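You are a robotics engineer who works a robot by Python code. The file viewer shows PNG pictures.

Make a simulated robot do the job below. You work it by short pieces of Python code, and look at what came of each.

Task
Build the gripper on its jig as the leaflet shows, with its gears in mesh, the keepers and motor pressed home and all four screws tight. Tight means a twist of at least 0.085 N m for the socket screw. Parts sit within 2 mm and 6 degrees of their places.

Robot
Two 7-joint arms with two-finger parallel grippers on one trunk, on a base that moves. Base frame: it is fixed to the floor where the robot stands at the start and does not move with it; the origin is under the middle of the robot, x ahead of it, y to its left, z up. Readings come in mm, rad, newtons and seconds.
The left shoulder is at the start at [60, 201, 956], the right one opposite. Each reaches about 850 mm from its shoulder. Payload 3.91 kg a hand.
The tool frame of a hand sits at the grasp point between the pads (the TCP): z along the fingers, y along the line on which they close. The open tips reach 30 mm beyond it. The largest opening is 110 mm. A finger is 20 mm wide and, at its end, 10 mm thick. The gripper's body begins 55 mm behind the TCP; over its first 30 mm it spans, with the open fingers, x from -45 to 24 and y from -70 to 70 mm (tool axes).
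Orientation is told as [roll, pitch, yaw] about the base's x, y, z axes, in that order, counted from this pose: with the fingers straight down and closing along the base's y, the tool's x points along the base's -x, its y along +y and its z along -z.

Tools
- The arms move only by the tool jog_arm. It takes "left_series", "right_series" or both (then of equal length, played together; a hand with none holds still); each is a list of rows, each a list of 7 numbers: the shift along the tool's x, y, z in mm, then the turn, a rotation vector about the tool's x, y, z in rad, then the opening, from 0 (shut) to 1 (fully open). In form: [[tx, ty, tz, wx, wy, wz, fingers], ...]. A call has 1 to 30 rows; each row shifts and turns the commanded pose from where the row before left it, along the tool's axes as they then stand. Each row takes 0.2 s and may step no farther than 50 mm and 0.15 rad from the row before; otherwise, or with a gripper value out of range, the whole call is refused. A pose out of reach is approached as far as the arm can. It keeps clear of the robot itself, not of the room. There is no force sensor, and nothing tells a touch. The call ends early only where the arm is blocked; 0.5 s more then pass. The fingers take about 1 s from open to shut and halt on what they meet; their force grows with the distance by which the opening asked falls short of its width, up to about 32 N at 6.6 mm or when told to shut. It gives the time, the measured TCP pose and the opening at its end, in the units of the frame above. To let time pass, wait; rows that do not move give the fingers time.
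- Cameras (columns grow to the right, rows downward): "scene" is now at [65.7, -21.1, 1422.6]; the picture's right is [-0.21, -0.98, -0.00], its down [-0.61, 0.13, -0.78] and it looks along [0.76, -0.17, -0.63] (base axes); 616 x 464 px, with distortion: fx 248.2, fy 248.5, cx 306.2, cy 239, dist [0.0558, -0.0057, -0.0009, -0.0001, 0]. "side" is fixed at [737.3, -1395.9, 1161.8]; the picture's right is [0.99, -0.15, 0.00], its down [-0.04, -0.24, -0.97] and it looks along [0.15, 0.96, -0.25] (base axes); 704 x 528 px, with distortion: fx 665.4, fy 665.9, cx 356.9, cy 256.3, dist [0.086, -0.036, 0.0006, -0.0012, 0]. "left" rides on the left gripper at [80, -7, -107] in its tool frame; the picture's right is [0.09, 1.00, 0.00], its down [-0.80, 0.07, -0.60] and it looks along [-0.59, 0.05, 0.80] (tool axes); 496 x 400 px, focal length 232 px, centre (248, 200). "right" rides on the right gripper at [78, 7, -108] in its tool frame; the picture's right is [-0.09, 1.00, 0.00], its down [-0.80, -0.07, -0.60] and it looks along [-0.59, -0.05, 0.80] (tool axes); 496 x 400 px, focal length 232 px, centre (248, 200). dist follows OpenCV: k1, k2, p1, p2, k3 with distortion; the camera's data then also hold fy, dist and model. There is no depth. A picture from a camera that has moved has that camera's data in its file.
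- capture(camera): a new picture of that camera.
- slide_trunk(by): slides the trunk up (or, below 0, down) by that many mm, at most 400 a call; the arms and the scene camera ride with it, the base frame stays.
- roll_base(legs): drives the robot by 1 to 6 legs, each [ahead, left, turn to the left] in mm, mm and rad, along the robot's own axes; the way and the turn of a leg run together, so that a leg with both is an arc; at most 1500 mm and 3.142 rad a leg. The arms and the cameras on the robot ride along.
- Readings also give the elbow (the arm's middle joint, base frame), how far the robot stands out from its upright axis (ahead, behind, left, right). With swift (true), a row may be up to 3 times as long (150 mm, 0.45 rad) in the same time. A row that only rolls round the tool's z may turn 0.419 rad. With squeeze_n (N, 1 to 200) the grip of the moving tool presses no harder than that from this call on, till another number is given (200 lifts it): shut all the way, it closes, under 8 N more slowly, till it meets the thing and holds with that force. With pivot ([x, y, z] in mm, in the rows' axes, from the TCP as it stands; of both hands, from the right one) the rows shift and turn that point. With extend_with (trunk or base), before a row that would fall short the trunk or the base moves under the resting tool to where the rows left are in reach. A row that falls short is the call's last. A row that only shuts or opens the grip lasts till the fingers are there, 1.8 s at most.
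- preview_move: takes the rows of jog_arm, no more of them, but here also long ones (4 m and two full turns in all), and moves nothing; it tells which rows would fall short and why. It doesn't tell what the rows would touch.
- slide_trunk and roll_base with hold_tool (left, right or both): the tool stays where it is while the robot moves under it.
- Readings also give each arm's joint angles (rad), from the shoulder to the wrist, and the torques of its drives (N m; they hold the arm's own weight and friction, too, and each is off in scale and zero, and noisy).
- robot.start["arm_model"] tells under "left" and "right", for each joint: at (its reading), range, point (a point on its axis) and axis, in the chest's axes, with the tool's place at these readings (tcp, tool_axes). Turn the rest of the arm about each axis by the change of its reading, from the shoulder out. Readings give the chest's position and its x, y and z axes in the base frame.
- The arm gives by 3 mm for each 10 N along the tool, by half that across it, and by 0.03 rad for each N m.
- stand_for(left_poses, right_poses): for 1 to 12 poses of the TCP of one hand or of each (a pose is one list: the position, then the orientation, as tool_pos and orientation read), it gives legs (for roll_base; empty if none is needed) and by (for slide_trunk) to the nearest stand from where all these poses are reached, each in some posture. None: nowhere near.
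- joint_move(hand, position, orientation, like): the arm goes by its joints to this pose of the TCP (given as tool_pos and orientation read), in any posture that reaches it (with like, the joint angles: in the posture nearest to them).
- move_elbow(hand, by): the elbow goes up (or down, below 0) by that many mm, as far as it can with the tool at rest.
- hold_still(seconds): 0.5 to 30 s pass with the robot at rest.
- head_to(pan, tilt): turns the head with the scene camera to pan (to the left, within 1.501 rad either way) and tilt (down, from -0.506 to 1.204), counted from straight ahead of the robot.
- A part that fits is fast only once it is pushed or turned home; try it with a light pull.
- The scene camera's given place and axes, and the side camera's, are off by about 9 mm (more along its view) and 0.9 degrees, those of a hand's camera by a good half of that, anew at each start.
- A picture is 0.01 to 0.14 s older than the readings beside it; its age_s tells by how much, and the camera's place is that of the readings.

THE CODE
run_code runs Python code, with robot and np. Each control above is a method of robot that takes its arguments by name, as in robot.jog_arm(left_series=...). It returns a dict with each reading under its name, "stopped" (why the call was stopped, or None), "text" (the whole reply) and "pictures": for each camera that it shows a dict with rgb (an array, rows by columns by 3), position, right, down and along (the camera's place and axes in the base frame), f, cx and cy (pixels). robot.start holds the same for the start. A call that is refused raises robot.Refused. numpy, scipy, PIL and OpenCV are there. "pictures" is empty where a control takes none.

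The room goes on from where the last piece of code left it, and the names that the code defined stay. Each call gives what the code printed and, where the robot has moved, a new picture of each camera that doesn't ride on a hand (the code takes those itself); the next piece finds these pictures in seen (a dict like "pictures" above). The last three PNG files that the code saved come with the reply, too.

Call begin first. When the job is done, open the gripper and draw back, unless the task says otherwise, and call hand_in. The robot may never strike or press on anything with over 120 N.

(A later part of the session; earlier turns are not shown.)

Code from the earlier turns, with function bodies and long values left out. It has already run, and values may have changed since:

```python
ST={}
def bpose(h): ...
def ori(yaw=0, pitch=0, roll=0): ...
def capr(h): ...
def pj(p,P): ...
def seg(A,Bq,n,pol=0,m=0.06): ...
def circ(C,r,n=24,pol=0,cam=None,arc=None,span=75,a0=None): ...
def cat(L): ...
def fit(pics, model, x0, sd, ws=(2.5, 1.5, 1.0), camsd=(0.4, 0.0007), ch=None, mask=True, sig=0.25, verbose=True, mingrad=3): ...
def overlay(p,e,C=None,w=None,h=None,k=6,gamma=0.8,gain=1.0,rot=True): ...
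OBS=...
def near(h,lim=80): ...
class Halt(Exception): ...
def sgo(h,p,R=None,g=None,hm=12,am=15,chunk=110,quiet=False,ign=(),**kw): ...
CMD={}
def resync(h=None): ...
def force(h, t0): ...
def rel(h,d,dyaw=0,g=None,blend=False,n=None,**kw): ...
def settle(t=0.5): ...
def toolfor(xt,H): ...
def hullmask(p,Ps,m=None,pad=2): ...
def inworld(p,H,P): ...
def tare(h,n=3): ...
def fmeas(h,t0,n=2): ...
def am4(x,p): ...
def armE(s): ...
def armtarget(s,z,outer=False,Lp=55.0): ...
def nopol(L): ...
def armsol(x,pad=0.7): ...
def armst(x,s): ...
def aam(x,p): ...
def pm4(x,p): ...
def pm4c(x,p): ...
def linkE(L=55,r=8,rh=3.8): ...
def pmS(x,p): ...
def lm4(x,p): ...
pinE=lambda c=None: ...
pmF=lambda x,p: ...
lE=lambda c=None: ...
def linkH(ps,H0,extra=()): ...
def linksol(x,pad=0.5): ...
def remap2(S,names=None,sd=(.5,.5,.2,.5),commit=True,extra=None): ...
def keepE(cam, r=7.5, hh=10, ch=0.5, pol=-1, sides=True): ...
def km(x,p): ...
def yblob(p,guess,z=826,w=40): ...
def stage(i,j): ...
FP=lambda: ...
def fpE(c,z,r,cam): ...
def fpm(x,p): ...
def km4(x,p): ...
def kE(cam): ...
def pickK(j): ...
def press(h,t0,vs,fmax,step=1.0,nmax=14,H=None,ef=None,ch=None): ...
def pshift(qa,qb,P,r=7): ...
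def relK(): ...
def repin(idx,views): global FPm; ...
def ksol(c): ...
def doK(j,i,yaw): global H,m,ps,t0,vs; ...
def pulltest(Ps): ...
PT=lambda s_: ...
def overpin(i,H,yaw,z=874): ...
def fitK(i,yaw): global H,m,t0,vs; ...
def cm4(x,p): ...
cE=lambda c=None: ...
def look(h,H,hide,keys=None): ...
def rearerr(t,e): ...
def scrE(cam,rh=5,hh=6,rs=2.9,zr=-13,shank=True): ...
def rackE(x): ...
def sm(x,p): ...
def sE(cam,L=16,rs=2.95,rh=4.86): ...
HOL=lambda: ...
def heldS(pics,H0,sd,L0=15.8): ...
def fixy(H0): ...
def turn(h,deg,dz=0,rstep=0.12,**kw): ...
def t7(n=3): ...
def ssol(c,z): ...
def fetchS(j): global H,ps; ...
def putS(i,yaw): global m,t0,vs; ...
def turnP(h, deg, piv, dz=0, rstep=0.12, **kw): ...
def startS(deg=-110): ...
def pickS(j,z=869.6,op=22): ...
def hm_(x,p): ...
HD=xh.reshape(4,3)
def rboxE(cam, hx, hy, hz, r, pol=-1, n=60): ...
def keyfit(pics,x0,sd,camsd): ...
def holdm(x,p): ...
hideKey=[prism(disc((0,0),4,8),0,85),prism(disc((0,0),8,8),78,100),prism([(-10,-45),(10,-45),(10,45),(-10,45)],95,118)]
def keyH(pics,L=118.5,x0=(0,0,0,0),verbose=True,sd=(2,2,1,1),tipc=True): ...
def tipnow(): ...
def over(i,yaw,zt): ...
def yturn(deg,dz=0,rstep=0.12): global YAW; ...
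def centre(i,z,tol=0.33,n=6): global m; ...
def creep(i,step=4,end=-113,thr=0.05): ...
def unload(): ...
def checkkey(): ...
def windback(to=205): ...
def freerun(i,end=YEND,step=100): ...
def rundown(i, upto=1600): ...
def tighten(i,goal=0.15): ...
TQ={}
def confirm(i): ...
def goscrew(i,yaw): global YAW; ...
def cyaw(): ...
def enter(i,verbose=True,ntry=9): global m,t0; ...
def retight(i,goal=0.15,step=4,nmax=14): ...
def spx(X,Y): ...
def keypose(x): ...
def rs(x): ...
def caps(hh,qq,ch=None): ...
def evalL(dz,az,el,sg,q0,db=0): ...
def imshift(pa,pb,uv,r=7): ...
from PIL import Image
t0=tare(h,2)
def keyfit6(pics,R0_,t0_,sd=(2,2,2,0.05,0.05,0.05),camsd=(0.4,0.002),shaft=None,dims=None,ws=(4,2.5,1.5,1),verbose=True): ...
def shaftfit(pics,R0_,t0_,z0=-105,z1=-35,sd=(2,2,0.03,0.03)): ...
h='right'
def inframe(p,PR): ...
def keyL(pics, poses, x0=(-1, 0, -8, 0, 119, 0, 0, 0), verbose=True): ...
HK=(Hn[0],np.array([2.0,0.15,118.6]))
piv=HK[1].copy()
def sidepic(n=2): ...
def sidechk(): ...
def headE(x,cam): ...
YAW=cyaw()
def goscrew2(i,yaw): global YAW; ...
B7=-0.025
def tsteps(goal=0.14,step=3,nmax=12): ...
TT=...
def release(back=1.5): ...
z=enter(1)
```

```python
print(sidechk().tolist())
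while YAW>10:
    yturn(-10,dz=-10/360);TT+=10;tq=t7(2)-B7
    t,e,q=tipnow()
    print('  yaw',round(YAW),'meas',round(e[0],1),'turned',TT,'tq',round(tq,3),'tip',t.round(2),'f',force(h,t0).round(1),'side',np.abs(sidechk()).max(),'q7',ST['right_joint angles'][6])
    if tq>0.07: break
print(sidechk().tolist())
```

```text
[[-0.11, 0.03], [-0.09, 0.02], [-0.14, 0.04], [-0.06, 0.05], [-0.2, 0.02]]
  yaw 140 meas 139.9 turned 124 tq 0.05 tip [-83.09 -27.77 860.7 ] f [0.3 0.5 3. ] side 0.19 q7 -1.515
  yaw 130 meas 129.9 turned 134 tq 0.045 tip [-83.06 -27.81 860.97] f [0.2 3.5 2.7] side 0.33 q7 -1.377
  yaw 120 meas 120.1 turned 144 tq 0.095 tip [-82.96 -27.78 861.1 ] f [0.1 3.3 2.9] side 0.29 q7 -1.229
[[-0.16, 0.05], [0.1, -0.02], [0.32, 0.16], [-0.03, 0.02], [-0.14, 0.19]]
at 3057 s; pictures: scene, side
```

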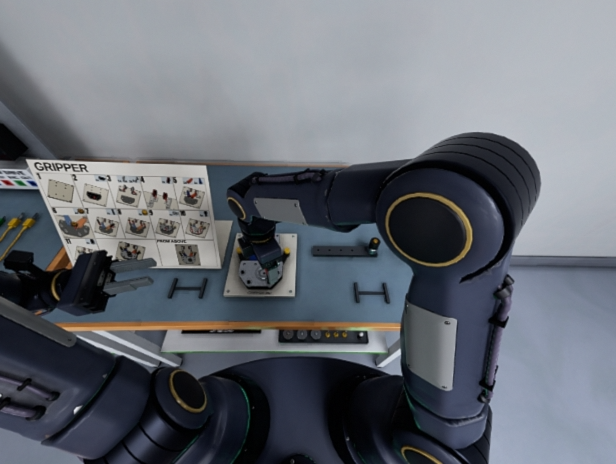

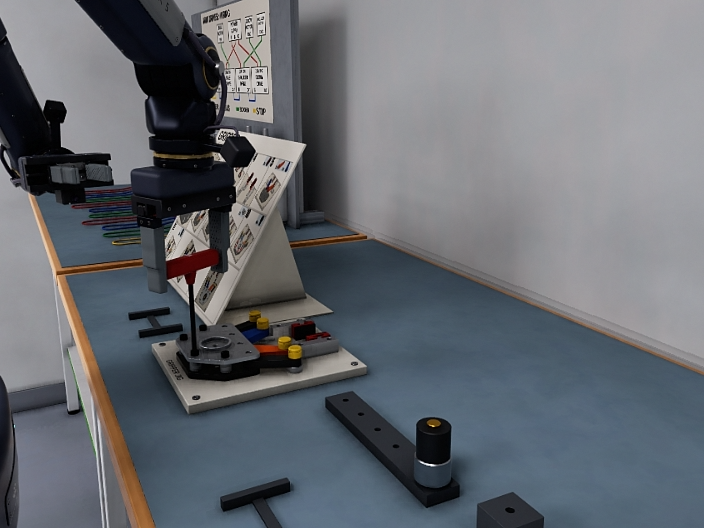

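```python
tsteps(goal=0.145,step=4,nmax=10)
print(t7(6)-B7)
```

```text
yaw 116 meas 116.3 tq 0.1 tip [-82.97 -27.79 861.06] f [-0.1  2.8  2.9] side 0.31
  yaw 112 meas 112.2 tq 0.113 tip [-82.92 -27.82 861.12] f [-0.   2.8  3.1] side 0.32
  yaw 108 meas 108.4 tq 0.127 tip [-82.85 -27.84 861.11] f [-0.2  3.4  3.4] side 0.31
  yaw 104 meas 104.0 tq 0.148 tip [-82.9  -27.87 861.15] f [0.  3.9 3.2] side 0.31
0.13499999999999998
at 3072 s; pictures: scene, side
```

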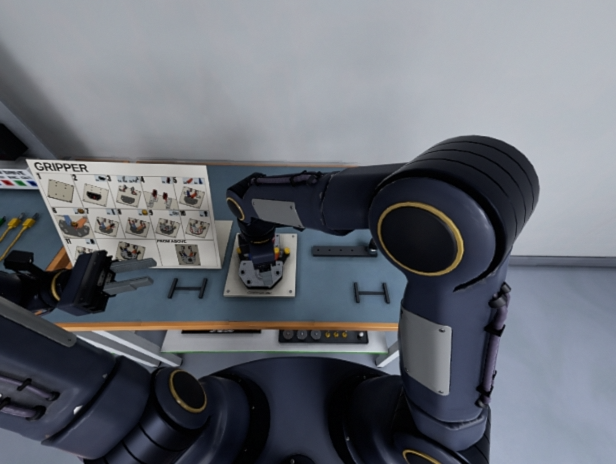

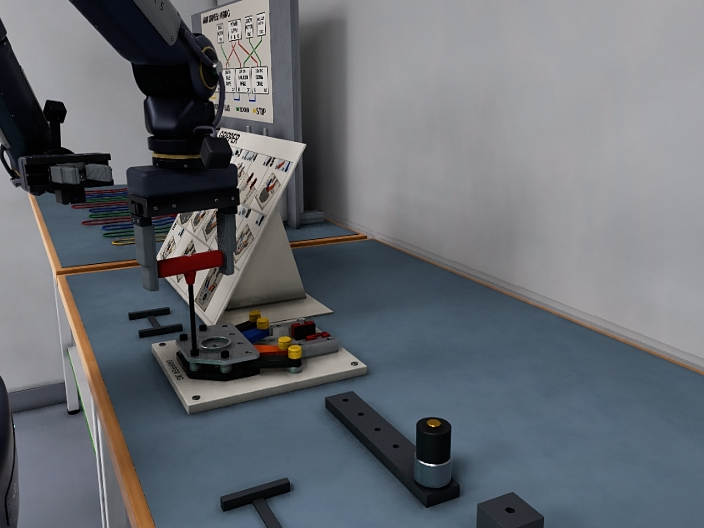

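```python
yturn(-5);a_=t7(8)-B7;print('loaded',round(a_,3))
def unload():
    for k in range(6):
        yturn(1.5);tq=t7(3)-B7;f_=force(h,t0);print('  back',1.5*(k+1),'tq',round(tq,3),'f',f_.round(1))
        if tq<0.018: break
unload()
print(sidechk().tolist())
```

```text
loaded 0.164
  back 1.5 tq 0.002 f [-0.4  2.6  3.4]
[[-0.19, 0.06], [0.11, -0.03], [0.34, 0.14], [-0.0, 0.01], [-0.29, 0.21]]
at 3079 s; pictures: scene, side
```

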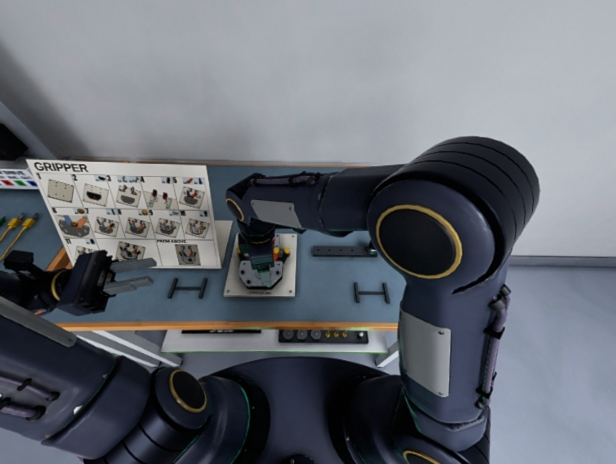

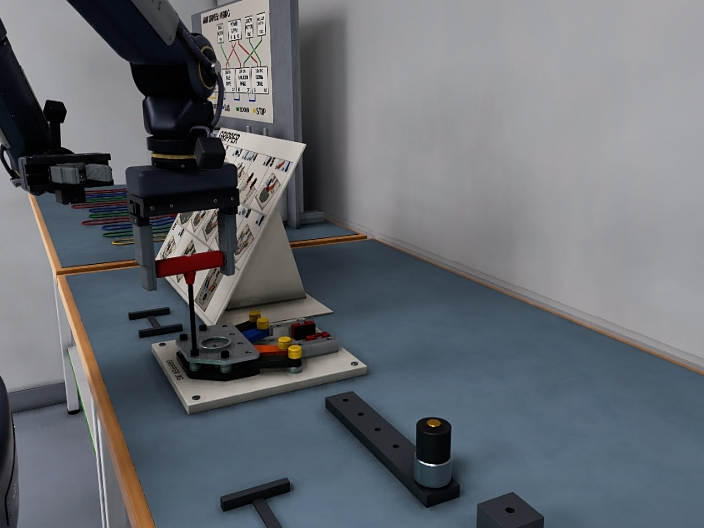

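```python
TQ[1]=a_
sref=sidepic(2)
release(back=0)
print('free t7',t7(6)-B7)
rel(h,[0,0,14],step=4);settle();print(sidechk().tolist())
q=goscrew2(0,150)
Image.fromarray(overlay(q,headE([*HD[0],4.9],q['position']),C=HD[0],w=50,h=60,k=12,gamma=0.6)).save('a.png')
print(sidechk().tolist())
```

```text
[(0.03, -3.2, 0.0), (0.77, -5.9, 0.0)]
Traceback (most recent call last):
  File "code223", line 3, in <module>
    release(back=0)
    ~~~~~~~^^^^^^^^
  File "code219", line 8, in release
    print(L);raise Halt('key does not come free')
             ^^^^^^^^^^^^^^^^^^^^^^^^^^^^^^^^^^^^
Halt: key does not come free
at 3081 s; pictures: scene, side
```

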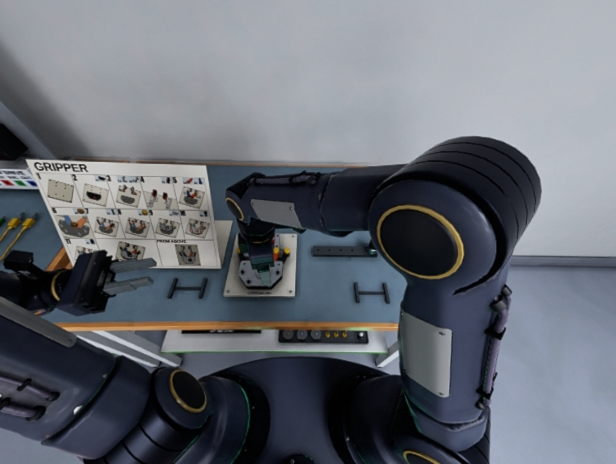

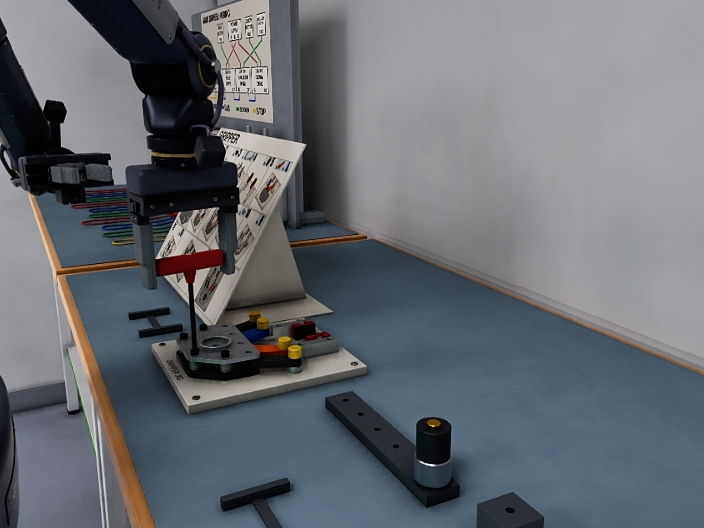

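```python
print(sidechk().tolist(),'tq',round(t7(3)-B7,3),'f',force(h,t0).round(1),tipnow()[0].round(2))
rel(h,[0,0,-2.0],step=1.0);settle()
print(sidechk().tolist(),'tq',round(t7(3)-B7,3),'f',force(h,t0).round(1),tipnow()[0].round(2))
yturn(1.0);settle()
print(sidechk().tolist(),'tq',round(t7(3)-B7,3),'f',force(h,t0).round(1),tipnow()[0].round(2),tipnow()[1].round(2))
print(HD[1],(CMD[h][0]+CMD[h][1]@piv).round(2),(bpose(h)[0]+bpose(h)[1]@piv).round(2))
```

```text
[[0.22, -0.76], [0.3, -0.35], [0.53, -0.38], [-0.06, 0.03], [0.23, -0.2]] tq 0.018 f [ 0.   2.3 -2. ] [-82.61 -28.24 862.41]
[[-0.09, 0.03], [-0.07, 0.02], [-0.01, -0.0], [-0.04, 0.02], [-0.17, 0.03]] tq 0.005 f [-0.8  1.8  2.6] [-82.93 -28.28 861.33]
[[-0.06, 0.04], [-0.07, 0.03], [-0.02, -0.01], [-0.02, 0.02], [-0.16, 0.03]] tq -0.005 f [-0.4  0.9  2.5] [-82.87 -28.31 861.25] [101.41   0.16   0.17]
[-82.82 -28.05 864.4 ] [-82.   -28.14 859.46] [-81.36 -27.59 860.39]
at 3088 s; pictures: scene, side
```

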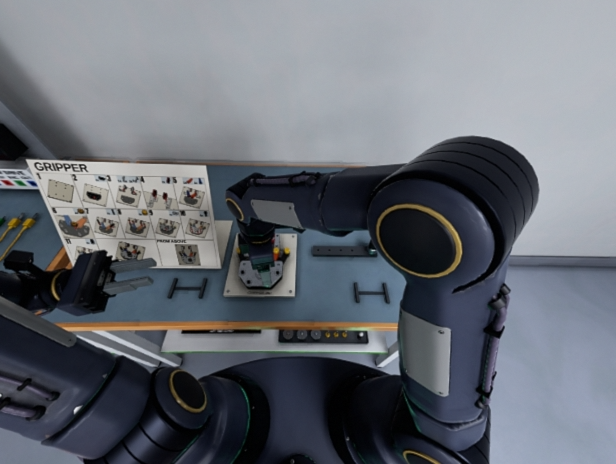

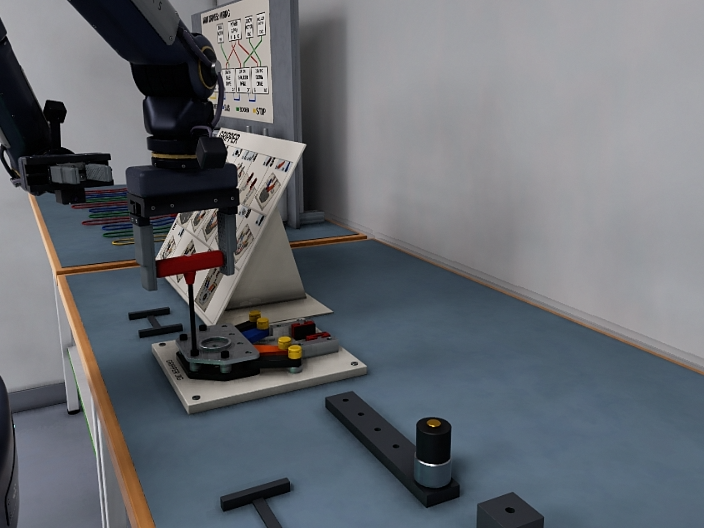

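```python
def release(back=0):
    global sref
    if back: yturn(back)
    t_=tare(h,1);pk=capr(h);sref=sidepic(1);L=[];up=0
    for dz in (1,1,1,1,1,1.5,3):
        rel(h,[0,0,dz],step=1.5);up+=dz;settle();s=-sidechk()[:,1].min();f_=force(h,t_);ks=imshift(pk,capr(h),(249,189))
        L.append((float(s),f_.round(1).tolist()))
        if s>0.3 or f_[2]<-8 or np.abs(ks).max()>0.3:
            print('  binds',L);rel(h,[0,0,-min(up-0.5,2)],step=1);settle();return False
    t,e,q=tipnow();print('  free',L,'tip',t.round(2));return True
print(release())
print(sidechk().tolist())
```

```text
free [(0.01, [-0.2, 0.7, -1.9]), (0.02, [-0.2, 0.6, -3.1]), (0.03, [-0.3, 0.1, -1.0]), (0.02, [-0.5, -0.4, -1.5]), (0.01, [-0.5, -0.5, -1.5]), (0.02, [-0.5, -0.4, -1.7]), (0.0, [-0.5, -0.6, -1.2])] tip [-82.86 -29.24 870.55]
True
[[0.03, 0.01], [0.01, 0.0], [-0.01, 0.01], [-0.03, -0.0], [-0.01, 0.01]]
at 3096 s; pictures: scene, side
```

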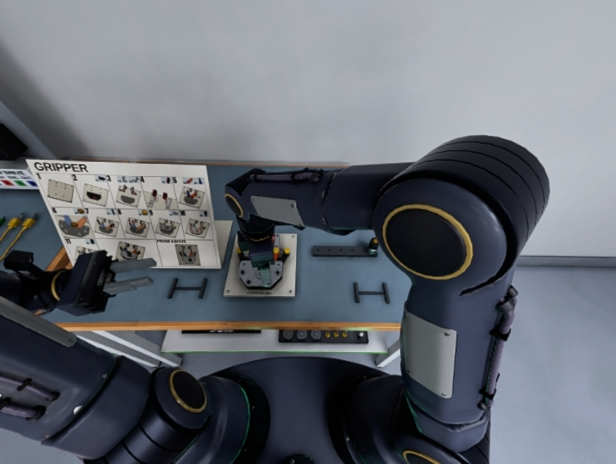

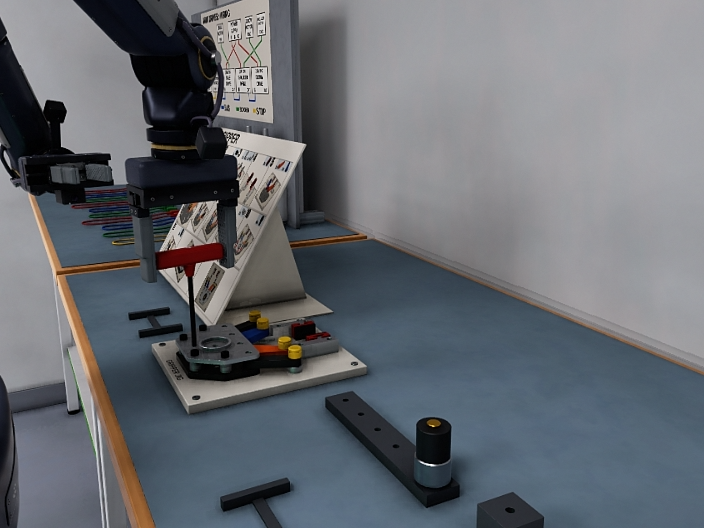

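```python
print('free t7',round(t7(6)-B7,3))
rel(h,[0,0,14],step=4);settle();print(sidechk().tolist())
def refheads(pics,idx=range(4)):
    for i in idx:
        ps=[f for f in pics if 10<pj(f,HD[i])[0]<486 and 10<pj(f,HD[i])[1]<150]
        if not ps: continue
        m_=hullmask(ps[0],[inworld(ps[0],HK,P) for P in hideKey])
        x,_,_=fit(ps,lambda x,p:headE(x,p['position']),[*HD[i],4.82],(0.6,0.6,0.03,0.05),camsd=(0.05,0.0002),ws=(1.5,1,1),mask=m_,verbose=False)
        print(' head',i,len(ps),x.round(2),(x[:2]-HD[i,:2]).round(2));HD[i,:2]=x[:2]
qs=[tipnow()[2]]
resync(h);sgo(h,(-68,15,1003),ori(90),quiet=True);settle();qs.append(tipnow()[2])
sgo(h,(-25,-10,1003),ori(45),quiet=True);settle();qs.append(tipnow()[2])
refheads(qs);YAW=45.
q=goscrew2(0,150)
Image.fromarray(overlay(q,headE([*HD[0],4.9],q['position']),C=HD[0],w=50,h=60,k=12,gamma=0.6)).save('a.png')
sref=sidepic(2)
z=enter(0);print(z,YAW)
```

```text
free t7 -0.012
[[0.03, 0.01], [0.01, -0.0], [0.03, 0.0], [-0.06, -0.02], [0.01, 0.0]]
 head 0 3 [-53.   -50.02 864.45   4.83] [-0.25  0.05]
 head 1 3 [-83.03 -27.84 864.4    4.83] [-0.21  0.21]
 head 2 2 [-82.7   28.14 864.46   4.83] [0.2  0.24]
 head 3 2 [-52.65  49.9  864.4    4.84] [ 0.35 -0.  ]
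 arm {} hand {} elbow [-232. -267. 1336.] chest z 1044.9
 off [ 0.19  1.   -2.37] yaw 0 tilt [0.14 0.14] n 417
 mean off [ 0.11 -0.12 -0.06] scatter [0.11 0.12 0.06] last [ 0.22 -0.25 -0.12] yaw [149.76   0.15   0.17]
   tap yaw 150 tip [-52.83 -50.23 863.71] f [ 0.1 -0.8  3.7] tilt [0.24 0.18]
   tap yaw 137 tip [-52.89 -50.27 863.49] f [-0.8 -1.2  4. ] tilt [0.23 0.47]
   tap yaw 124 tip [-53.04 -50.31 860.88] f [-0.3 -0.1  5.2] tilt [-0.02  0.13]
860.8831271531491 123.99054398057419
at 3132 s; pictures: scene, side, a.png
```

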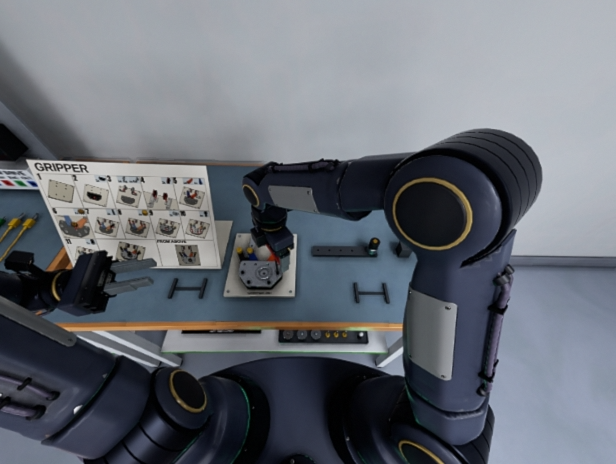

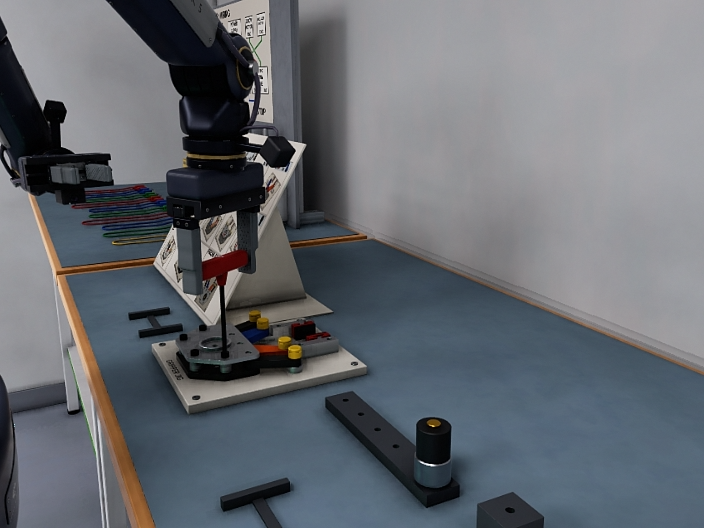

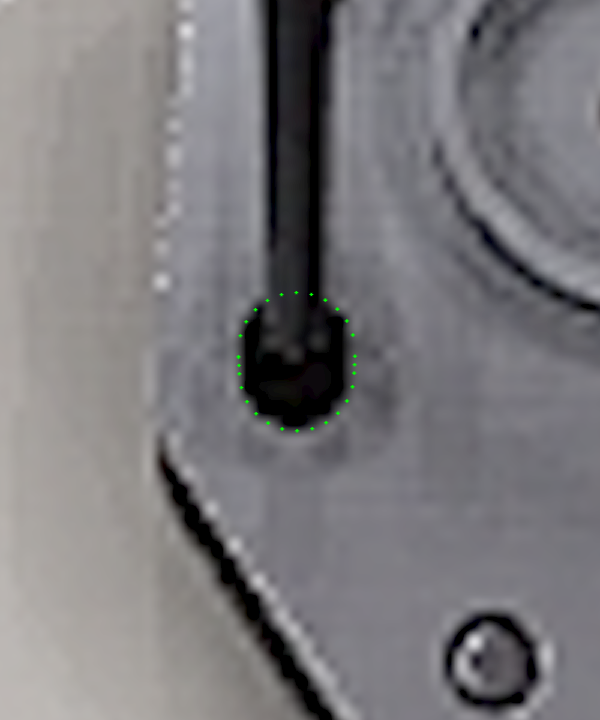

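```python
B7=-0.028
ok=tsteps(goal=0.15,step=3,nmax=14)
a_=t7(8)-B7;print(ok,'loaded',round(a_,3))
```

```text
yaw 121 meas 121.2 tq 0.018 tip [-52.93 -50.32 860.87] f [-0.5  0.1  5.2] side 0.04
  yaw 118 meas 118.2 tq 0.023 tip [-52.93 -50.41 861.02] f [-0.5 -0.2  5.2] side 0.04
  yaw 115 meas 115.5 tq 0.11 tip [-52.9  -50.47 861.03] f [-0.9  0.   5.2] side 0.06
  yaw 112 meas 112.3 tq 0.121 tip [-52.98 -50.53 861.14] f [-0.8  0.1  5.4] side 0.09
  yaw 109 meas 109.1 tq 0.118 tip [-53.14 -50.5  861.13] f [0.9 0.3 5.5] side 0.24
  yaw 106 meas 106.1 tq 0.136 tip [-53.11 -50.44 861.18] f [-0.1  0.2  5.6] side 0.28
  yaw 103 meas 103.5 tq 0.136 tip [-53.12 -50.41 861.18] f [-0.2  0.1  5.4] side 0.25
  yaw 100 meas 100.4 tq 0.145 tip [-53.16 -50.43 861.22] f [-0.6  1.2  3.4] side 0.25
  yaw 97 meas 97.2 tq 0.15 tip [-53.16 -50.48 861.25] f [-0.5  0.3  6. ] side 0.26
  yaw 94 meas 94.4 tq 0.166 tip [-53.21 -50.4  861.27] f [-0.4  0.6  5.6] side 0.28
True loaded 0.124
at 3168 s; pictures: scene, side
```

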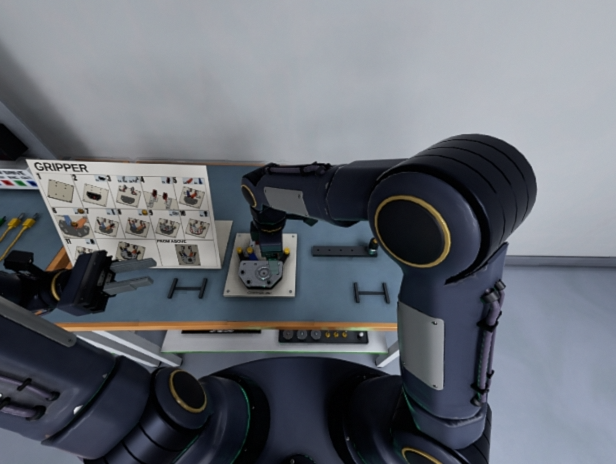

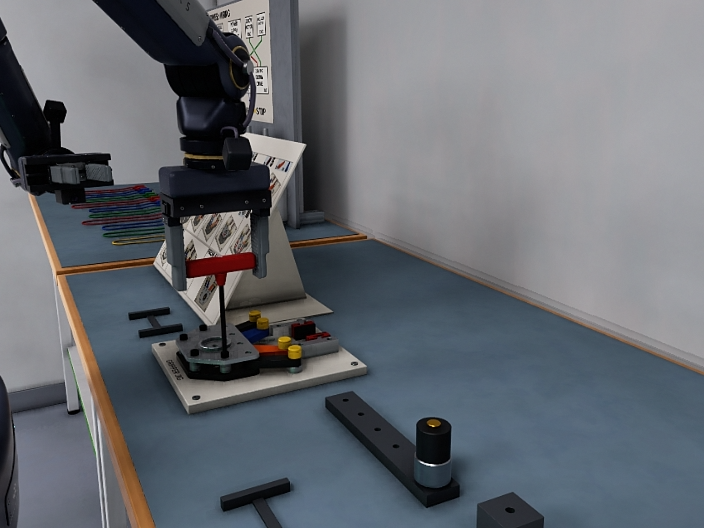

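```python
TQ[0]=0.16
def out():
    yturn(3);print('  backed tq',round(t7(3)-B7,3),'f',force(h,t0).round(1))
    for k in range(3):
        if release(): break
        f_=fmeas(h,t0);print('  retry f',f_.round(1),round(t7(3)-B7,3))
        rel(h,np.clip(np.r_[f_[:2]*0.25,0],-0.6,0.6))
        if k==0: yturn(1)
    else: raise Halt('stuck')
    print('  free t7',round(t7(4)-B7,3))
    rel(h,[0,0,13],step=4);settle();print('  side',sidechk().tolist())
out()
```

```text
backed tq 0.001 f [-0.5  0.5  5.6]
  free [(0.01, [0.1, 0.4, -2.4]), (0.02, [0.2, 0.3, -5.3]), (-0.0, [0.0, 0.5, -6.4]), (-0.0, [-0.0, 0.3, -6.8]), (0.11, [-0.3, 0.0, -4.5]), (0.1, [-0.3, 0.2, -4.8]), (0.11, [-0.2, 0.0, -4.6])] tip [-52.77 -50.62 868.72]
  free t7 0.001
  side [[0.32, -0.04], [0.04, 0.02], [0.18, -0.05], [-0.07, 0.0], [0.34, -0.11]]
at 3181 s; pictures: scene, side
```

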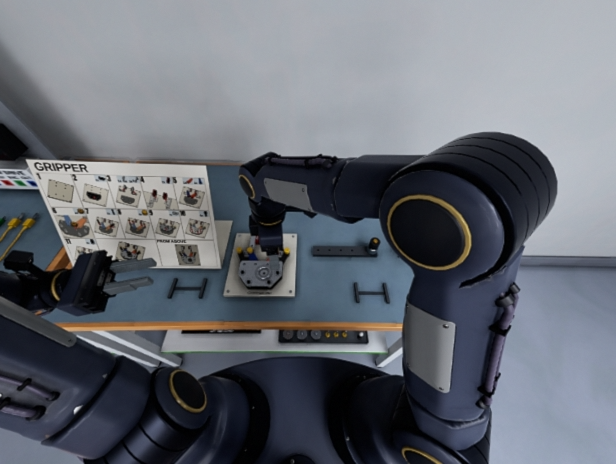

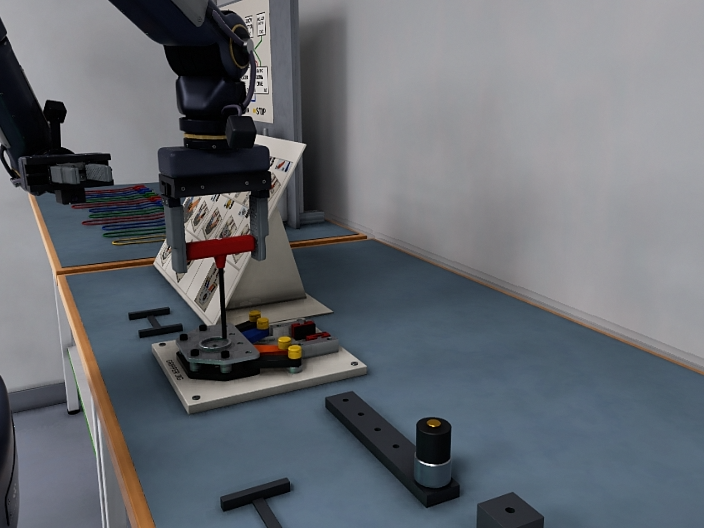

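```python
resync('left');sgo('left',(-160,330,1060),bpose('left')[1])
def recheck(i,yaw=140,goal=0.13):
    global YAW,sref
    resync(h);qs=[]
    for P_,y_ in [((-68,15,1003),90),((-68,70,1003),90)]:
        sgo(h,P_,ori(y_),quiet=True);settle();qs.append(tipnow()[2])
    refheads(qs,[i]);YAW=90.
    q=goscrew2(i,yaw);sref=sidepic(2)
    z=enter(i)
    ok=tsteps(goal=goal,step=2.5,nmax=10)
    a_=t7(4)-B7;print(ok,'loaded',round(a_,3));return ok
recheck(2)
```

```text
left p [-159.89  329.86 1060.5 ] yaw,pitch,roll [-81.74 -86.52 177.27] w 30.2 q [1.593, 0.658, 0.724, 1.445, 0.588, 2.007, 0.93]
 arm {} hand {} elbow [-396.  367. 1228.] chest z 1046.6
 head 2 2 [-82.62  28.06 864.46   4.83] [ 0.07 -0.08]
 arm {} hand {} elbow [-237. -214. 1326.] chest z 1046.7
 off [ 1.28  0.51 -2.66] yaw 0 tilt [ 0.1  -0.02] n 306
 mean off [-0.38  0.23  0.08] scatter [0.38 0.23 0.08] last [-0.75  0.47  0.15] yaw [139.88   0.1   -0.01]
   tap yaw 140 tip [-82.62  28.02 863.28] f [ 0.1 -0.2  3.2] tilt [0.28 0.02]
   tap yaw 127 tip [-82.65  28.03 860.62] f [-0.3 -0.   2.8] tilt [0.2  0.13]
  yaw 124 meas 124.6 tq 0.003 tip [-82.55  28.01 860.43] f [-1.5  0.2  2.7] side 0.02
  yaw 122 meas 122.2 tq 0.058 tip [-82.56  28.08 860.38] f [-0.7  0.1  3.1] side 0.02
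  yaw 119 meas 119.6 tq 0.131 tip [-82.45  28.41 860.46] f [-0.1 -0.8  3.2] side 0.42
True loaded 0.123
at 3214 s; pictures: scene, side
```

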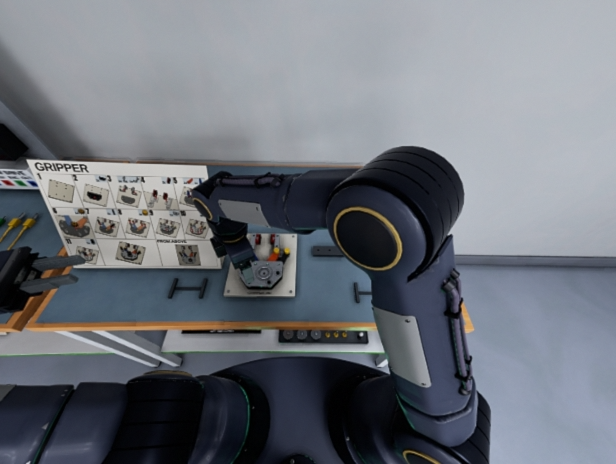

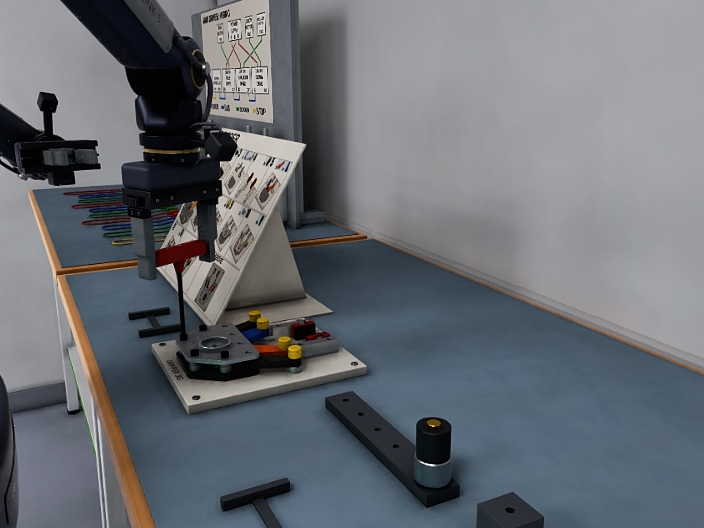

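```python
yturn(-2.5);print('tq',round(t7(4)-B7,3))
out()
recheck(3,yaw=130)
```

```text
tq 0.12
  backed tq 0.011 f [0.2 0.4 3. ]
  free [(0.01, [-0.1, 0.1, -3.0]), (0.01, [0.1, 0.0, -4.1]), (0.01, [-0.3, -0.2, -3.8]), (0.01, [-0.3, -0.3, -2.6]), (-0.0, [-0.4, -0.5, -2.7]), (-0.0, [-0.4, -0.4, -2.6]), (0.02, [-0.5, -0.4, -2.5])] tip [-82.61  28.25 869.44]
  free t7 0.001
  side [[-0.0, -0.02], [-0.06, 0.02], [0.02, 0.01], [-0.02, -0.0], [-0.03, 0.02]]
 head 3 2 [-52.43  50.02 864.4    4.81] [0.22 0.12]
 arm {} hand {'leaflet': 72.8} elbow [-225. -189. 1309.] chest z 1044.5
 off [-0.1   0.07 -1.88] yaw 0 tilt [0.1  0.06] n 310
 mean off [-0.03 -0.01  0.05] scatter [0.03 0.01 0.05] last [-0.07 -0.02  0.11] yaw [130.07   0.15   0.07]
   tap yaw 130 tip [-52.31  49.94 863.26] f [-0.3 -0.4  2.8] tilt [0.12 0.13]
   tap yaw 117 tip [-52.14  50.01 860.6 ] f [-0.5  0.1  2.8] tilt [ 0.33 -0.23]
  yaw 115 meas 114.6 tq -0.007 tip [-52.23  49.97 860.53] f [-0.   0.3  2.8] side 0.03
  yaw 112 meas 112.0 tq 0.013 tip [-52.36  50.02 860.51] f [-0.1 -1.2  3.7] side 0.02
  yaw 110 meas 109.4 tq 0.003 tip [-52.33  49.91 860.67] f [0.  0.2 3.7] side 0.04
  yaw 107 meas 107.0 tq 0.078 tip [-52.31  49.85 860.78] f [-0.1 -0.8  3.9] side 0.05
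  yaw 105 meas 104.9 tq 0.191 tip [-52.34  50.   860.53] f [0.4 0.5 3.6] side 0.23
True loaded 0.18
at 3262 s; pictures: scene, side
```

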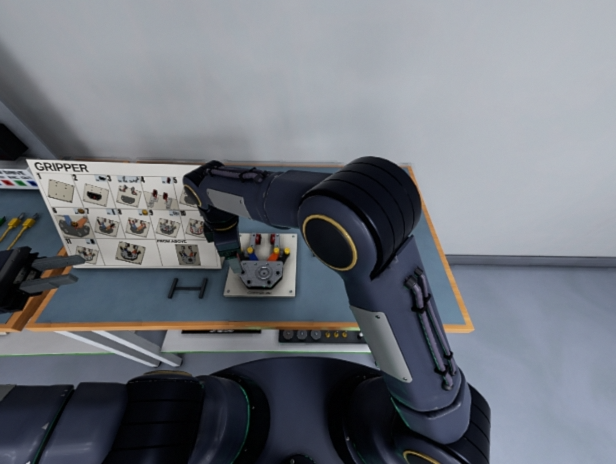

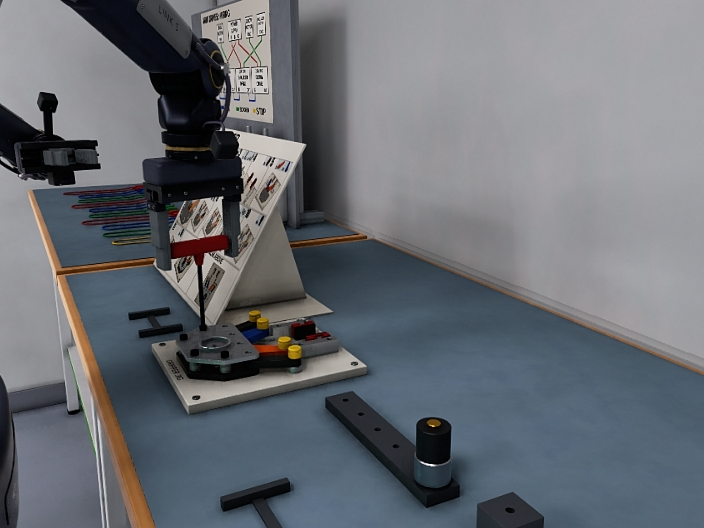

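```python
TQ[3]=0.18
out()
resync(h);qs=[]
for P_,y_ in [((-68,70,1003),90),((-68,15,1003),90)]:
    sgo(h,P_,ori(y_),quiet=True);settle();qs.append(tipnow()[2])
refheads(qs,[2]);YAW=90.
q=goscrew2(2,121);sref=sidepic(2)
z=enter(2)
ok=tsteps(goal=0.155,step=3,nmax=14)
a_=t7(4)-B7;print(ok,'loaded',round(a_,3))
```

```text
backed tq -0.002 f [0.  0.3 3.5]
  free [(0.01, [0.0, 0.3, -3.2]), (0.02, [-0.4, -0.1, -4.8]), (0.01, [-0.5, -0.2, -2.7]), (0.01, [-0.4, -0.1, -3.6]), (0.01, [-0.4, -0.0, -3.3]), (0.01, [-0.4, -0.0, -3.4]), (0.0, [-0.6, -0.1, -2.7])] tip [-52.58  49.9  869.63]
  free t7 0.001
  side [[0.02, 0.0], [0.02, 0.0], [-0.02, 0.0], [0.02, -0.01], [-0.03, 0.02]]
 head 2 2 [-82.47  28.38 864.46   4.83] [0.15 0.32]
 arm {} hand {} elbow [-249. -203. 1331.] chest z 1045.1
 off [ 1.03 -0.56 -0.58] yaw 0 tilt [-0.05  0.14] n 307
 mean off [-0.18 -0.29  0.07] scatter [0.18 0.29 0.07] last [-0.37 -0.58  0.14] yaw [120.94  -0.02   0.14]
   tap yaw 121 tip [-82.49  28.43 860.52] f [0.4 0.1 2.9] tilt [-0.07  0.14]
  yaw 118 meas 118.2 tq 0.013 tip [-82.46  28.35 860.66] f [0.3 0.5 2.7] side 0.08
  yaw 115 meas 115.5 tq 0.138 tip [-82.48  28.39 860.59] f [0.1 0.9 2.9] side 0.03
  yaw 112 meas 112.2 tq 0.146 tip [-82.48  28.45 860.67] f [0.  0.9 2.9] side 0.04
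  yaw 109 meas 109.5 tq 0.153 tip [-82.55  28.41 860.55] f [0.1 0.9 2.9] side 0.05
  yaw 106 meas 106.4 tq 0.166 tip [-82.45  28.35 860.9 ] f [-0.1  1.1  2.9] side 0.29
True loaded 0.15
at 3308 s; pictures: scene, side
```

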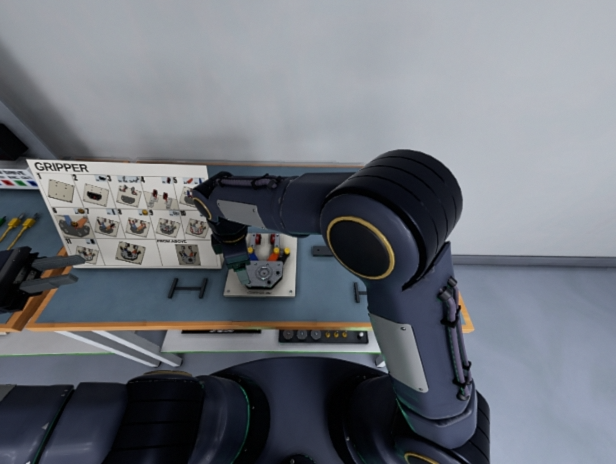

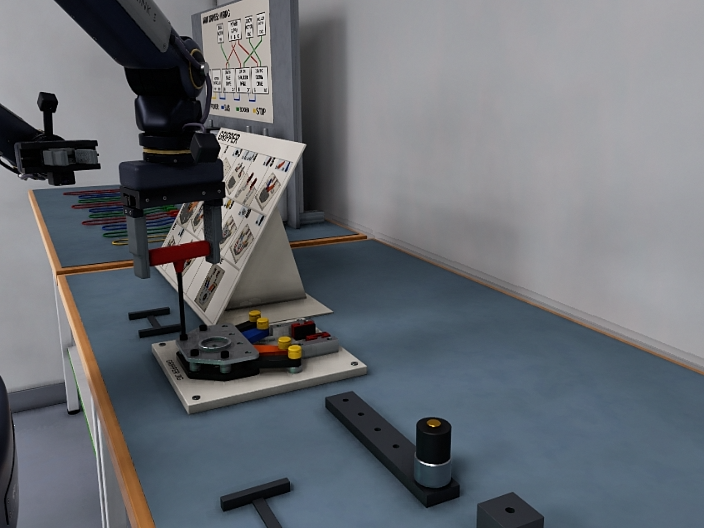

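```python
TQ[2]=0.16
out()
resync(h);qs=[]
for P_,y_ in [((-68,15,1003),90),((-60,-10,1003),60)]:
    sgo(h,P_,ori(y_),quiet=True);settle();qs.append(tipnow()[2])
refheads(qs,[1]);YAW=60.
q=goscrew2(1,104);sref=sidepic(2)
z=enter(1)
ok=tsteps(goal=0.13,step=2,nmax=8)
a_=t7(4)-B7;print(ok,'loaded',round(a_,3))
```

```text
backed tq 0.008 f [0.1 0.6 2.8]
  free [(0.01, [-0.1, 0.3, -2.9]), (0.01, [-0.4, 0.2, -3.9]), (0.02, [-0.2, -0.1, -4.0]), (0.02, [-0.5, -0.2, -2.6]), (0.02, [-0.4, -0.3, -2.9]), (0.02, [-0.4, -0.2, -2.9]), (0.02, [-0.5, -0.3, -2.5])] tip [-82.72  28.15 869.38]
  free t7 0.008
  side [[0.04, 0.02], [-0.07, -0.02], [0.02, -0.0], [0.0, -0.02], [0.05, -0.01]]
 head 1 2 [-83.03 -27.6  864.4    4.82] [-0.    0.24]
 arm {} hand {} elbow [-268. -238. 1348.] chest z 1045.3
 off [ 0.35  1.64 -2.71] yaw 0 tilt [0.44 0.18] n 428
 off [ 0.43  0.02 -2.25] yaw 0 tilt [-0.01  0.18] n 427
 mean off [-0.3   0.01 -0.15] scatter [0.3  0.01 0.15] last [-0.6   0.01 -0.29] yaw [103.88   0.05   0.17]
   tap yaw 104 tip [-83.04 -27.73 861.28] f [-0.2 -2.4  2.4] tilt [0.31 0.28]
  yaw 102 meas 101.8 tq -0.007 tip [-83.06 -27.75 861.18] f [ 0.  -1.3  2.4] side 0.06
  yaw 100 meas 100.2 tq 0.038 tip [-83.02 -27.78 861.35] f [-0.1 -1.5  4.7] side 0.05
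  yaw 98 meas 98.5 tq 0.138 tip [-83.05 -27.77 861.24] f [ 0.2 -0.8  4.8] side 0.12
True loaded 0.131
at 3350 s; pictures: scene, side
```

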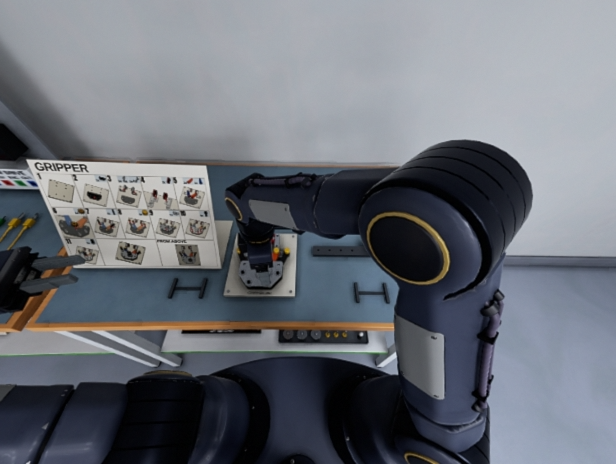

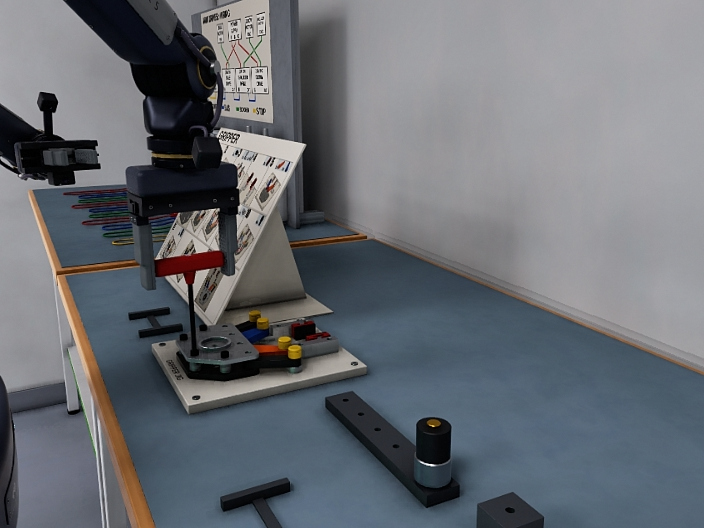

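```python
out()
resync(h)
print(OBS)
sgo(h,(-70,-60,1045),ori(90))
sgo(h,(10,-300,1060),ori(90),ign=('key',))
Pt,Rt=toolfor([44.8,-440,895,90],HK);print(Pt)
sgo(h,Pt+[0,0,30],Rt,ign=('key',));settle()
p1=capr(h)
sgo(h,Pt,Rt,ign=('key',));settle()
p2=capr(h)
im=np.concatenate([p1['rgb'],p2['rgb']],1)
Image.fromarray(im).resize((1984,800),Image.BICUBIC).save('a.png')
Image.fromarray(overlay(p2,cat([circ([44.9,-440,865],3.3,16,1,p2['position'])]+[seg([44.9+17*a,-440+17*b,865],[44.9+17*c,-440+17*d,865],8,0,0.1) for a,b,c,d in[(1,1,1,-1),(1,-1,-1,-1),(-1,-1,-1,1),(-1,1,1,1)]]),C=(44.9,-440,865),w=70,h=80,k=10,gamma=0.6)).save('b.png')
```

```text
backed tq 0.018 f [ 0.2 -1.8  2.3]
  free [(0.01, [0.4, 1.0, -3.0]), (0.01, [0.4, 1.8, -4.6]), (0.01, [0.1, 1.6, -3.9]), (-0.0, [0.0, 2.0, -4.3]), (-0.0, [0.0, 1.9, -2.4]), (0.0, [-0.2, 2.0, -2.4]), (0.0, [-0.2, 1.8, -2.1])] tip [-83.93 -27.63 869.78]
  free t7 -0.005
  side [[0.01, -0.01], [0.0, 0.03], [-0.01, 0.01], [-0.07, 0.0], [0.02, -0.0]]
{'leaflet': (array([ 56.419, 336.49 , 954.482]), array([[ 0.002,  0.5  , -0.866],
       [-1.   ,  0.005,  0.001],
       [ 0.005,  0.866,  0.5  ]]), array([210.5, 151. ,   4. ])), 'leafsup': (array([ 87.4, 336. , 895. ]), array([[ 0.916, -0.   , -0.402],
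       [ 0.   ,  1.   , -0.   ],
       [ 0.402,  0.   ,  0.916]]), array([ 40., 127.,  97.])), 'wall': (array([ 600.,    0., 1000.]), array([[1., 0., 0.],
       [0., 1., 0.],
       [0., 0., 1.]]), array([ 105., 3000., 1000.])), 'panel': (array([ 330., 1300., 1100.]), array([[1., 0., 0.],
       [0., 1., 0.],
       [0., 0., 1.]]), array([190., 560., 400.])), 'key': (array([  44.5, -439. ,  882. ]), array([[1., 0., 0.],
       [0., 1., 0.],
       [0., 0., 1.]]), array([47., 20., 62.])), 'motor': (array([  44.7, -339.3,  853. ]), array([[1., 0., 0.],
       [0., 1., 0.],
       [0., 0., 1.]]), array([18., 18., 35.])), 'foot': (array([ 70., 336., 819.]), array([[1., 0., 0.],
       [0., 1., 0.],
       [0., 0., 1.]]), array([ 94., 211.,   4.]))}
right p [ -70.65  -59.96 1045.7 ] yaw,pitch,roll [90.09  0.29 -0.06] w 83.3 q [-1.005, 0.613, -0.335, 1.578, -0.079, 1.204, -0.824]
 arm {} hand {} elbow [-287. -260. 1363.] chest z 1045.0
right p [   8.58 -300.13 1060.6 ] yaw,pitch,roll [90.09  0.11 -0.17] w 83.3 q [-0.583, 0.386, -0.473, 1.599, -0.18, 1.244, -1.37]
 arm {} hand {} elbow [-284. -363. 1363.] chest z 1045.4
[  44.266 -440.923 1013.612]
right p [  42.91 -439.28 1041.  ] yaw,pitch,roll [90.26  1.2  -0.46] w 83.3 q [-0.26, 0.436, -0.538, 1.435, -0.105, 1.244, -1.765]
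 arm {} hand {'key': 66.4} elbow [-252. -392. 1343.] chest z 1045.6
right p [  43.32 -439.63 1012.8 ] yaw,pitch,roll [90.09  1.66 -0.46] w 83.3 q [-0.227, 0.466, -0.527, 1.484, -0.089, 1.162, -1.778]
 arm {} hand {'key': 38.2} elbow [-243. -392. 1338.] chest z 1045.6
at 3371 s; pictures: scene, side, a.png, b.png
```

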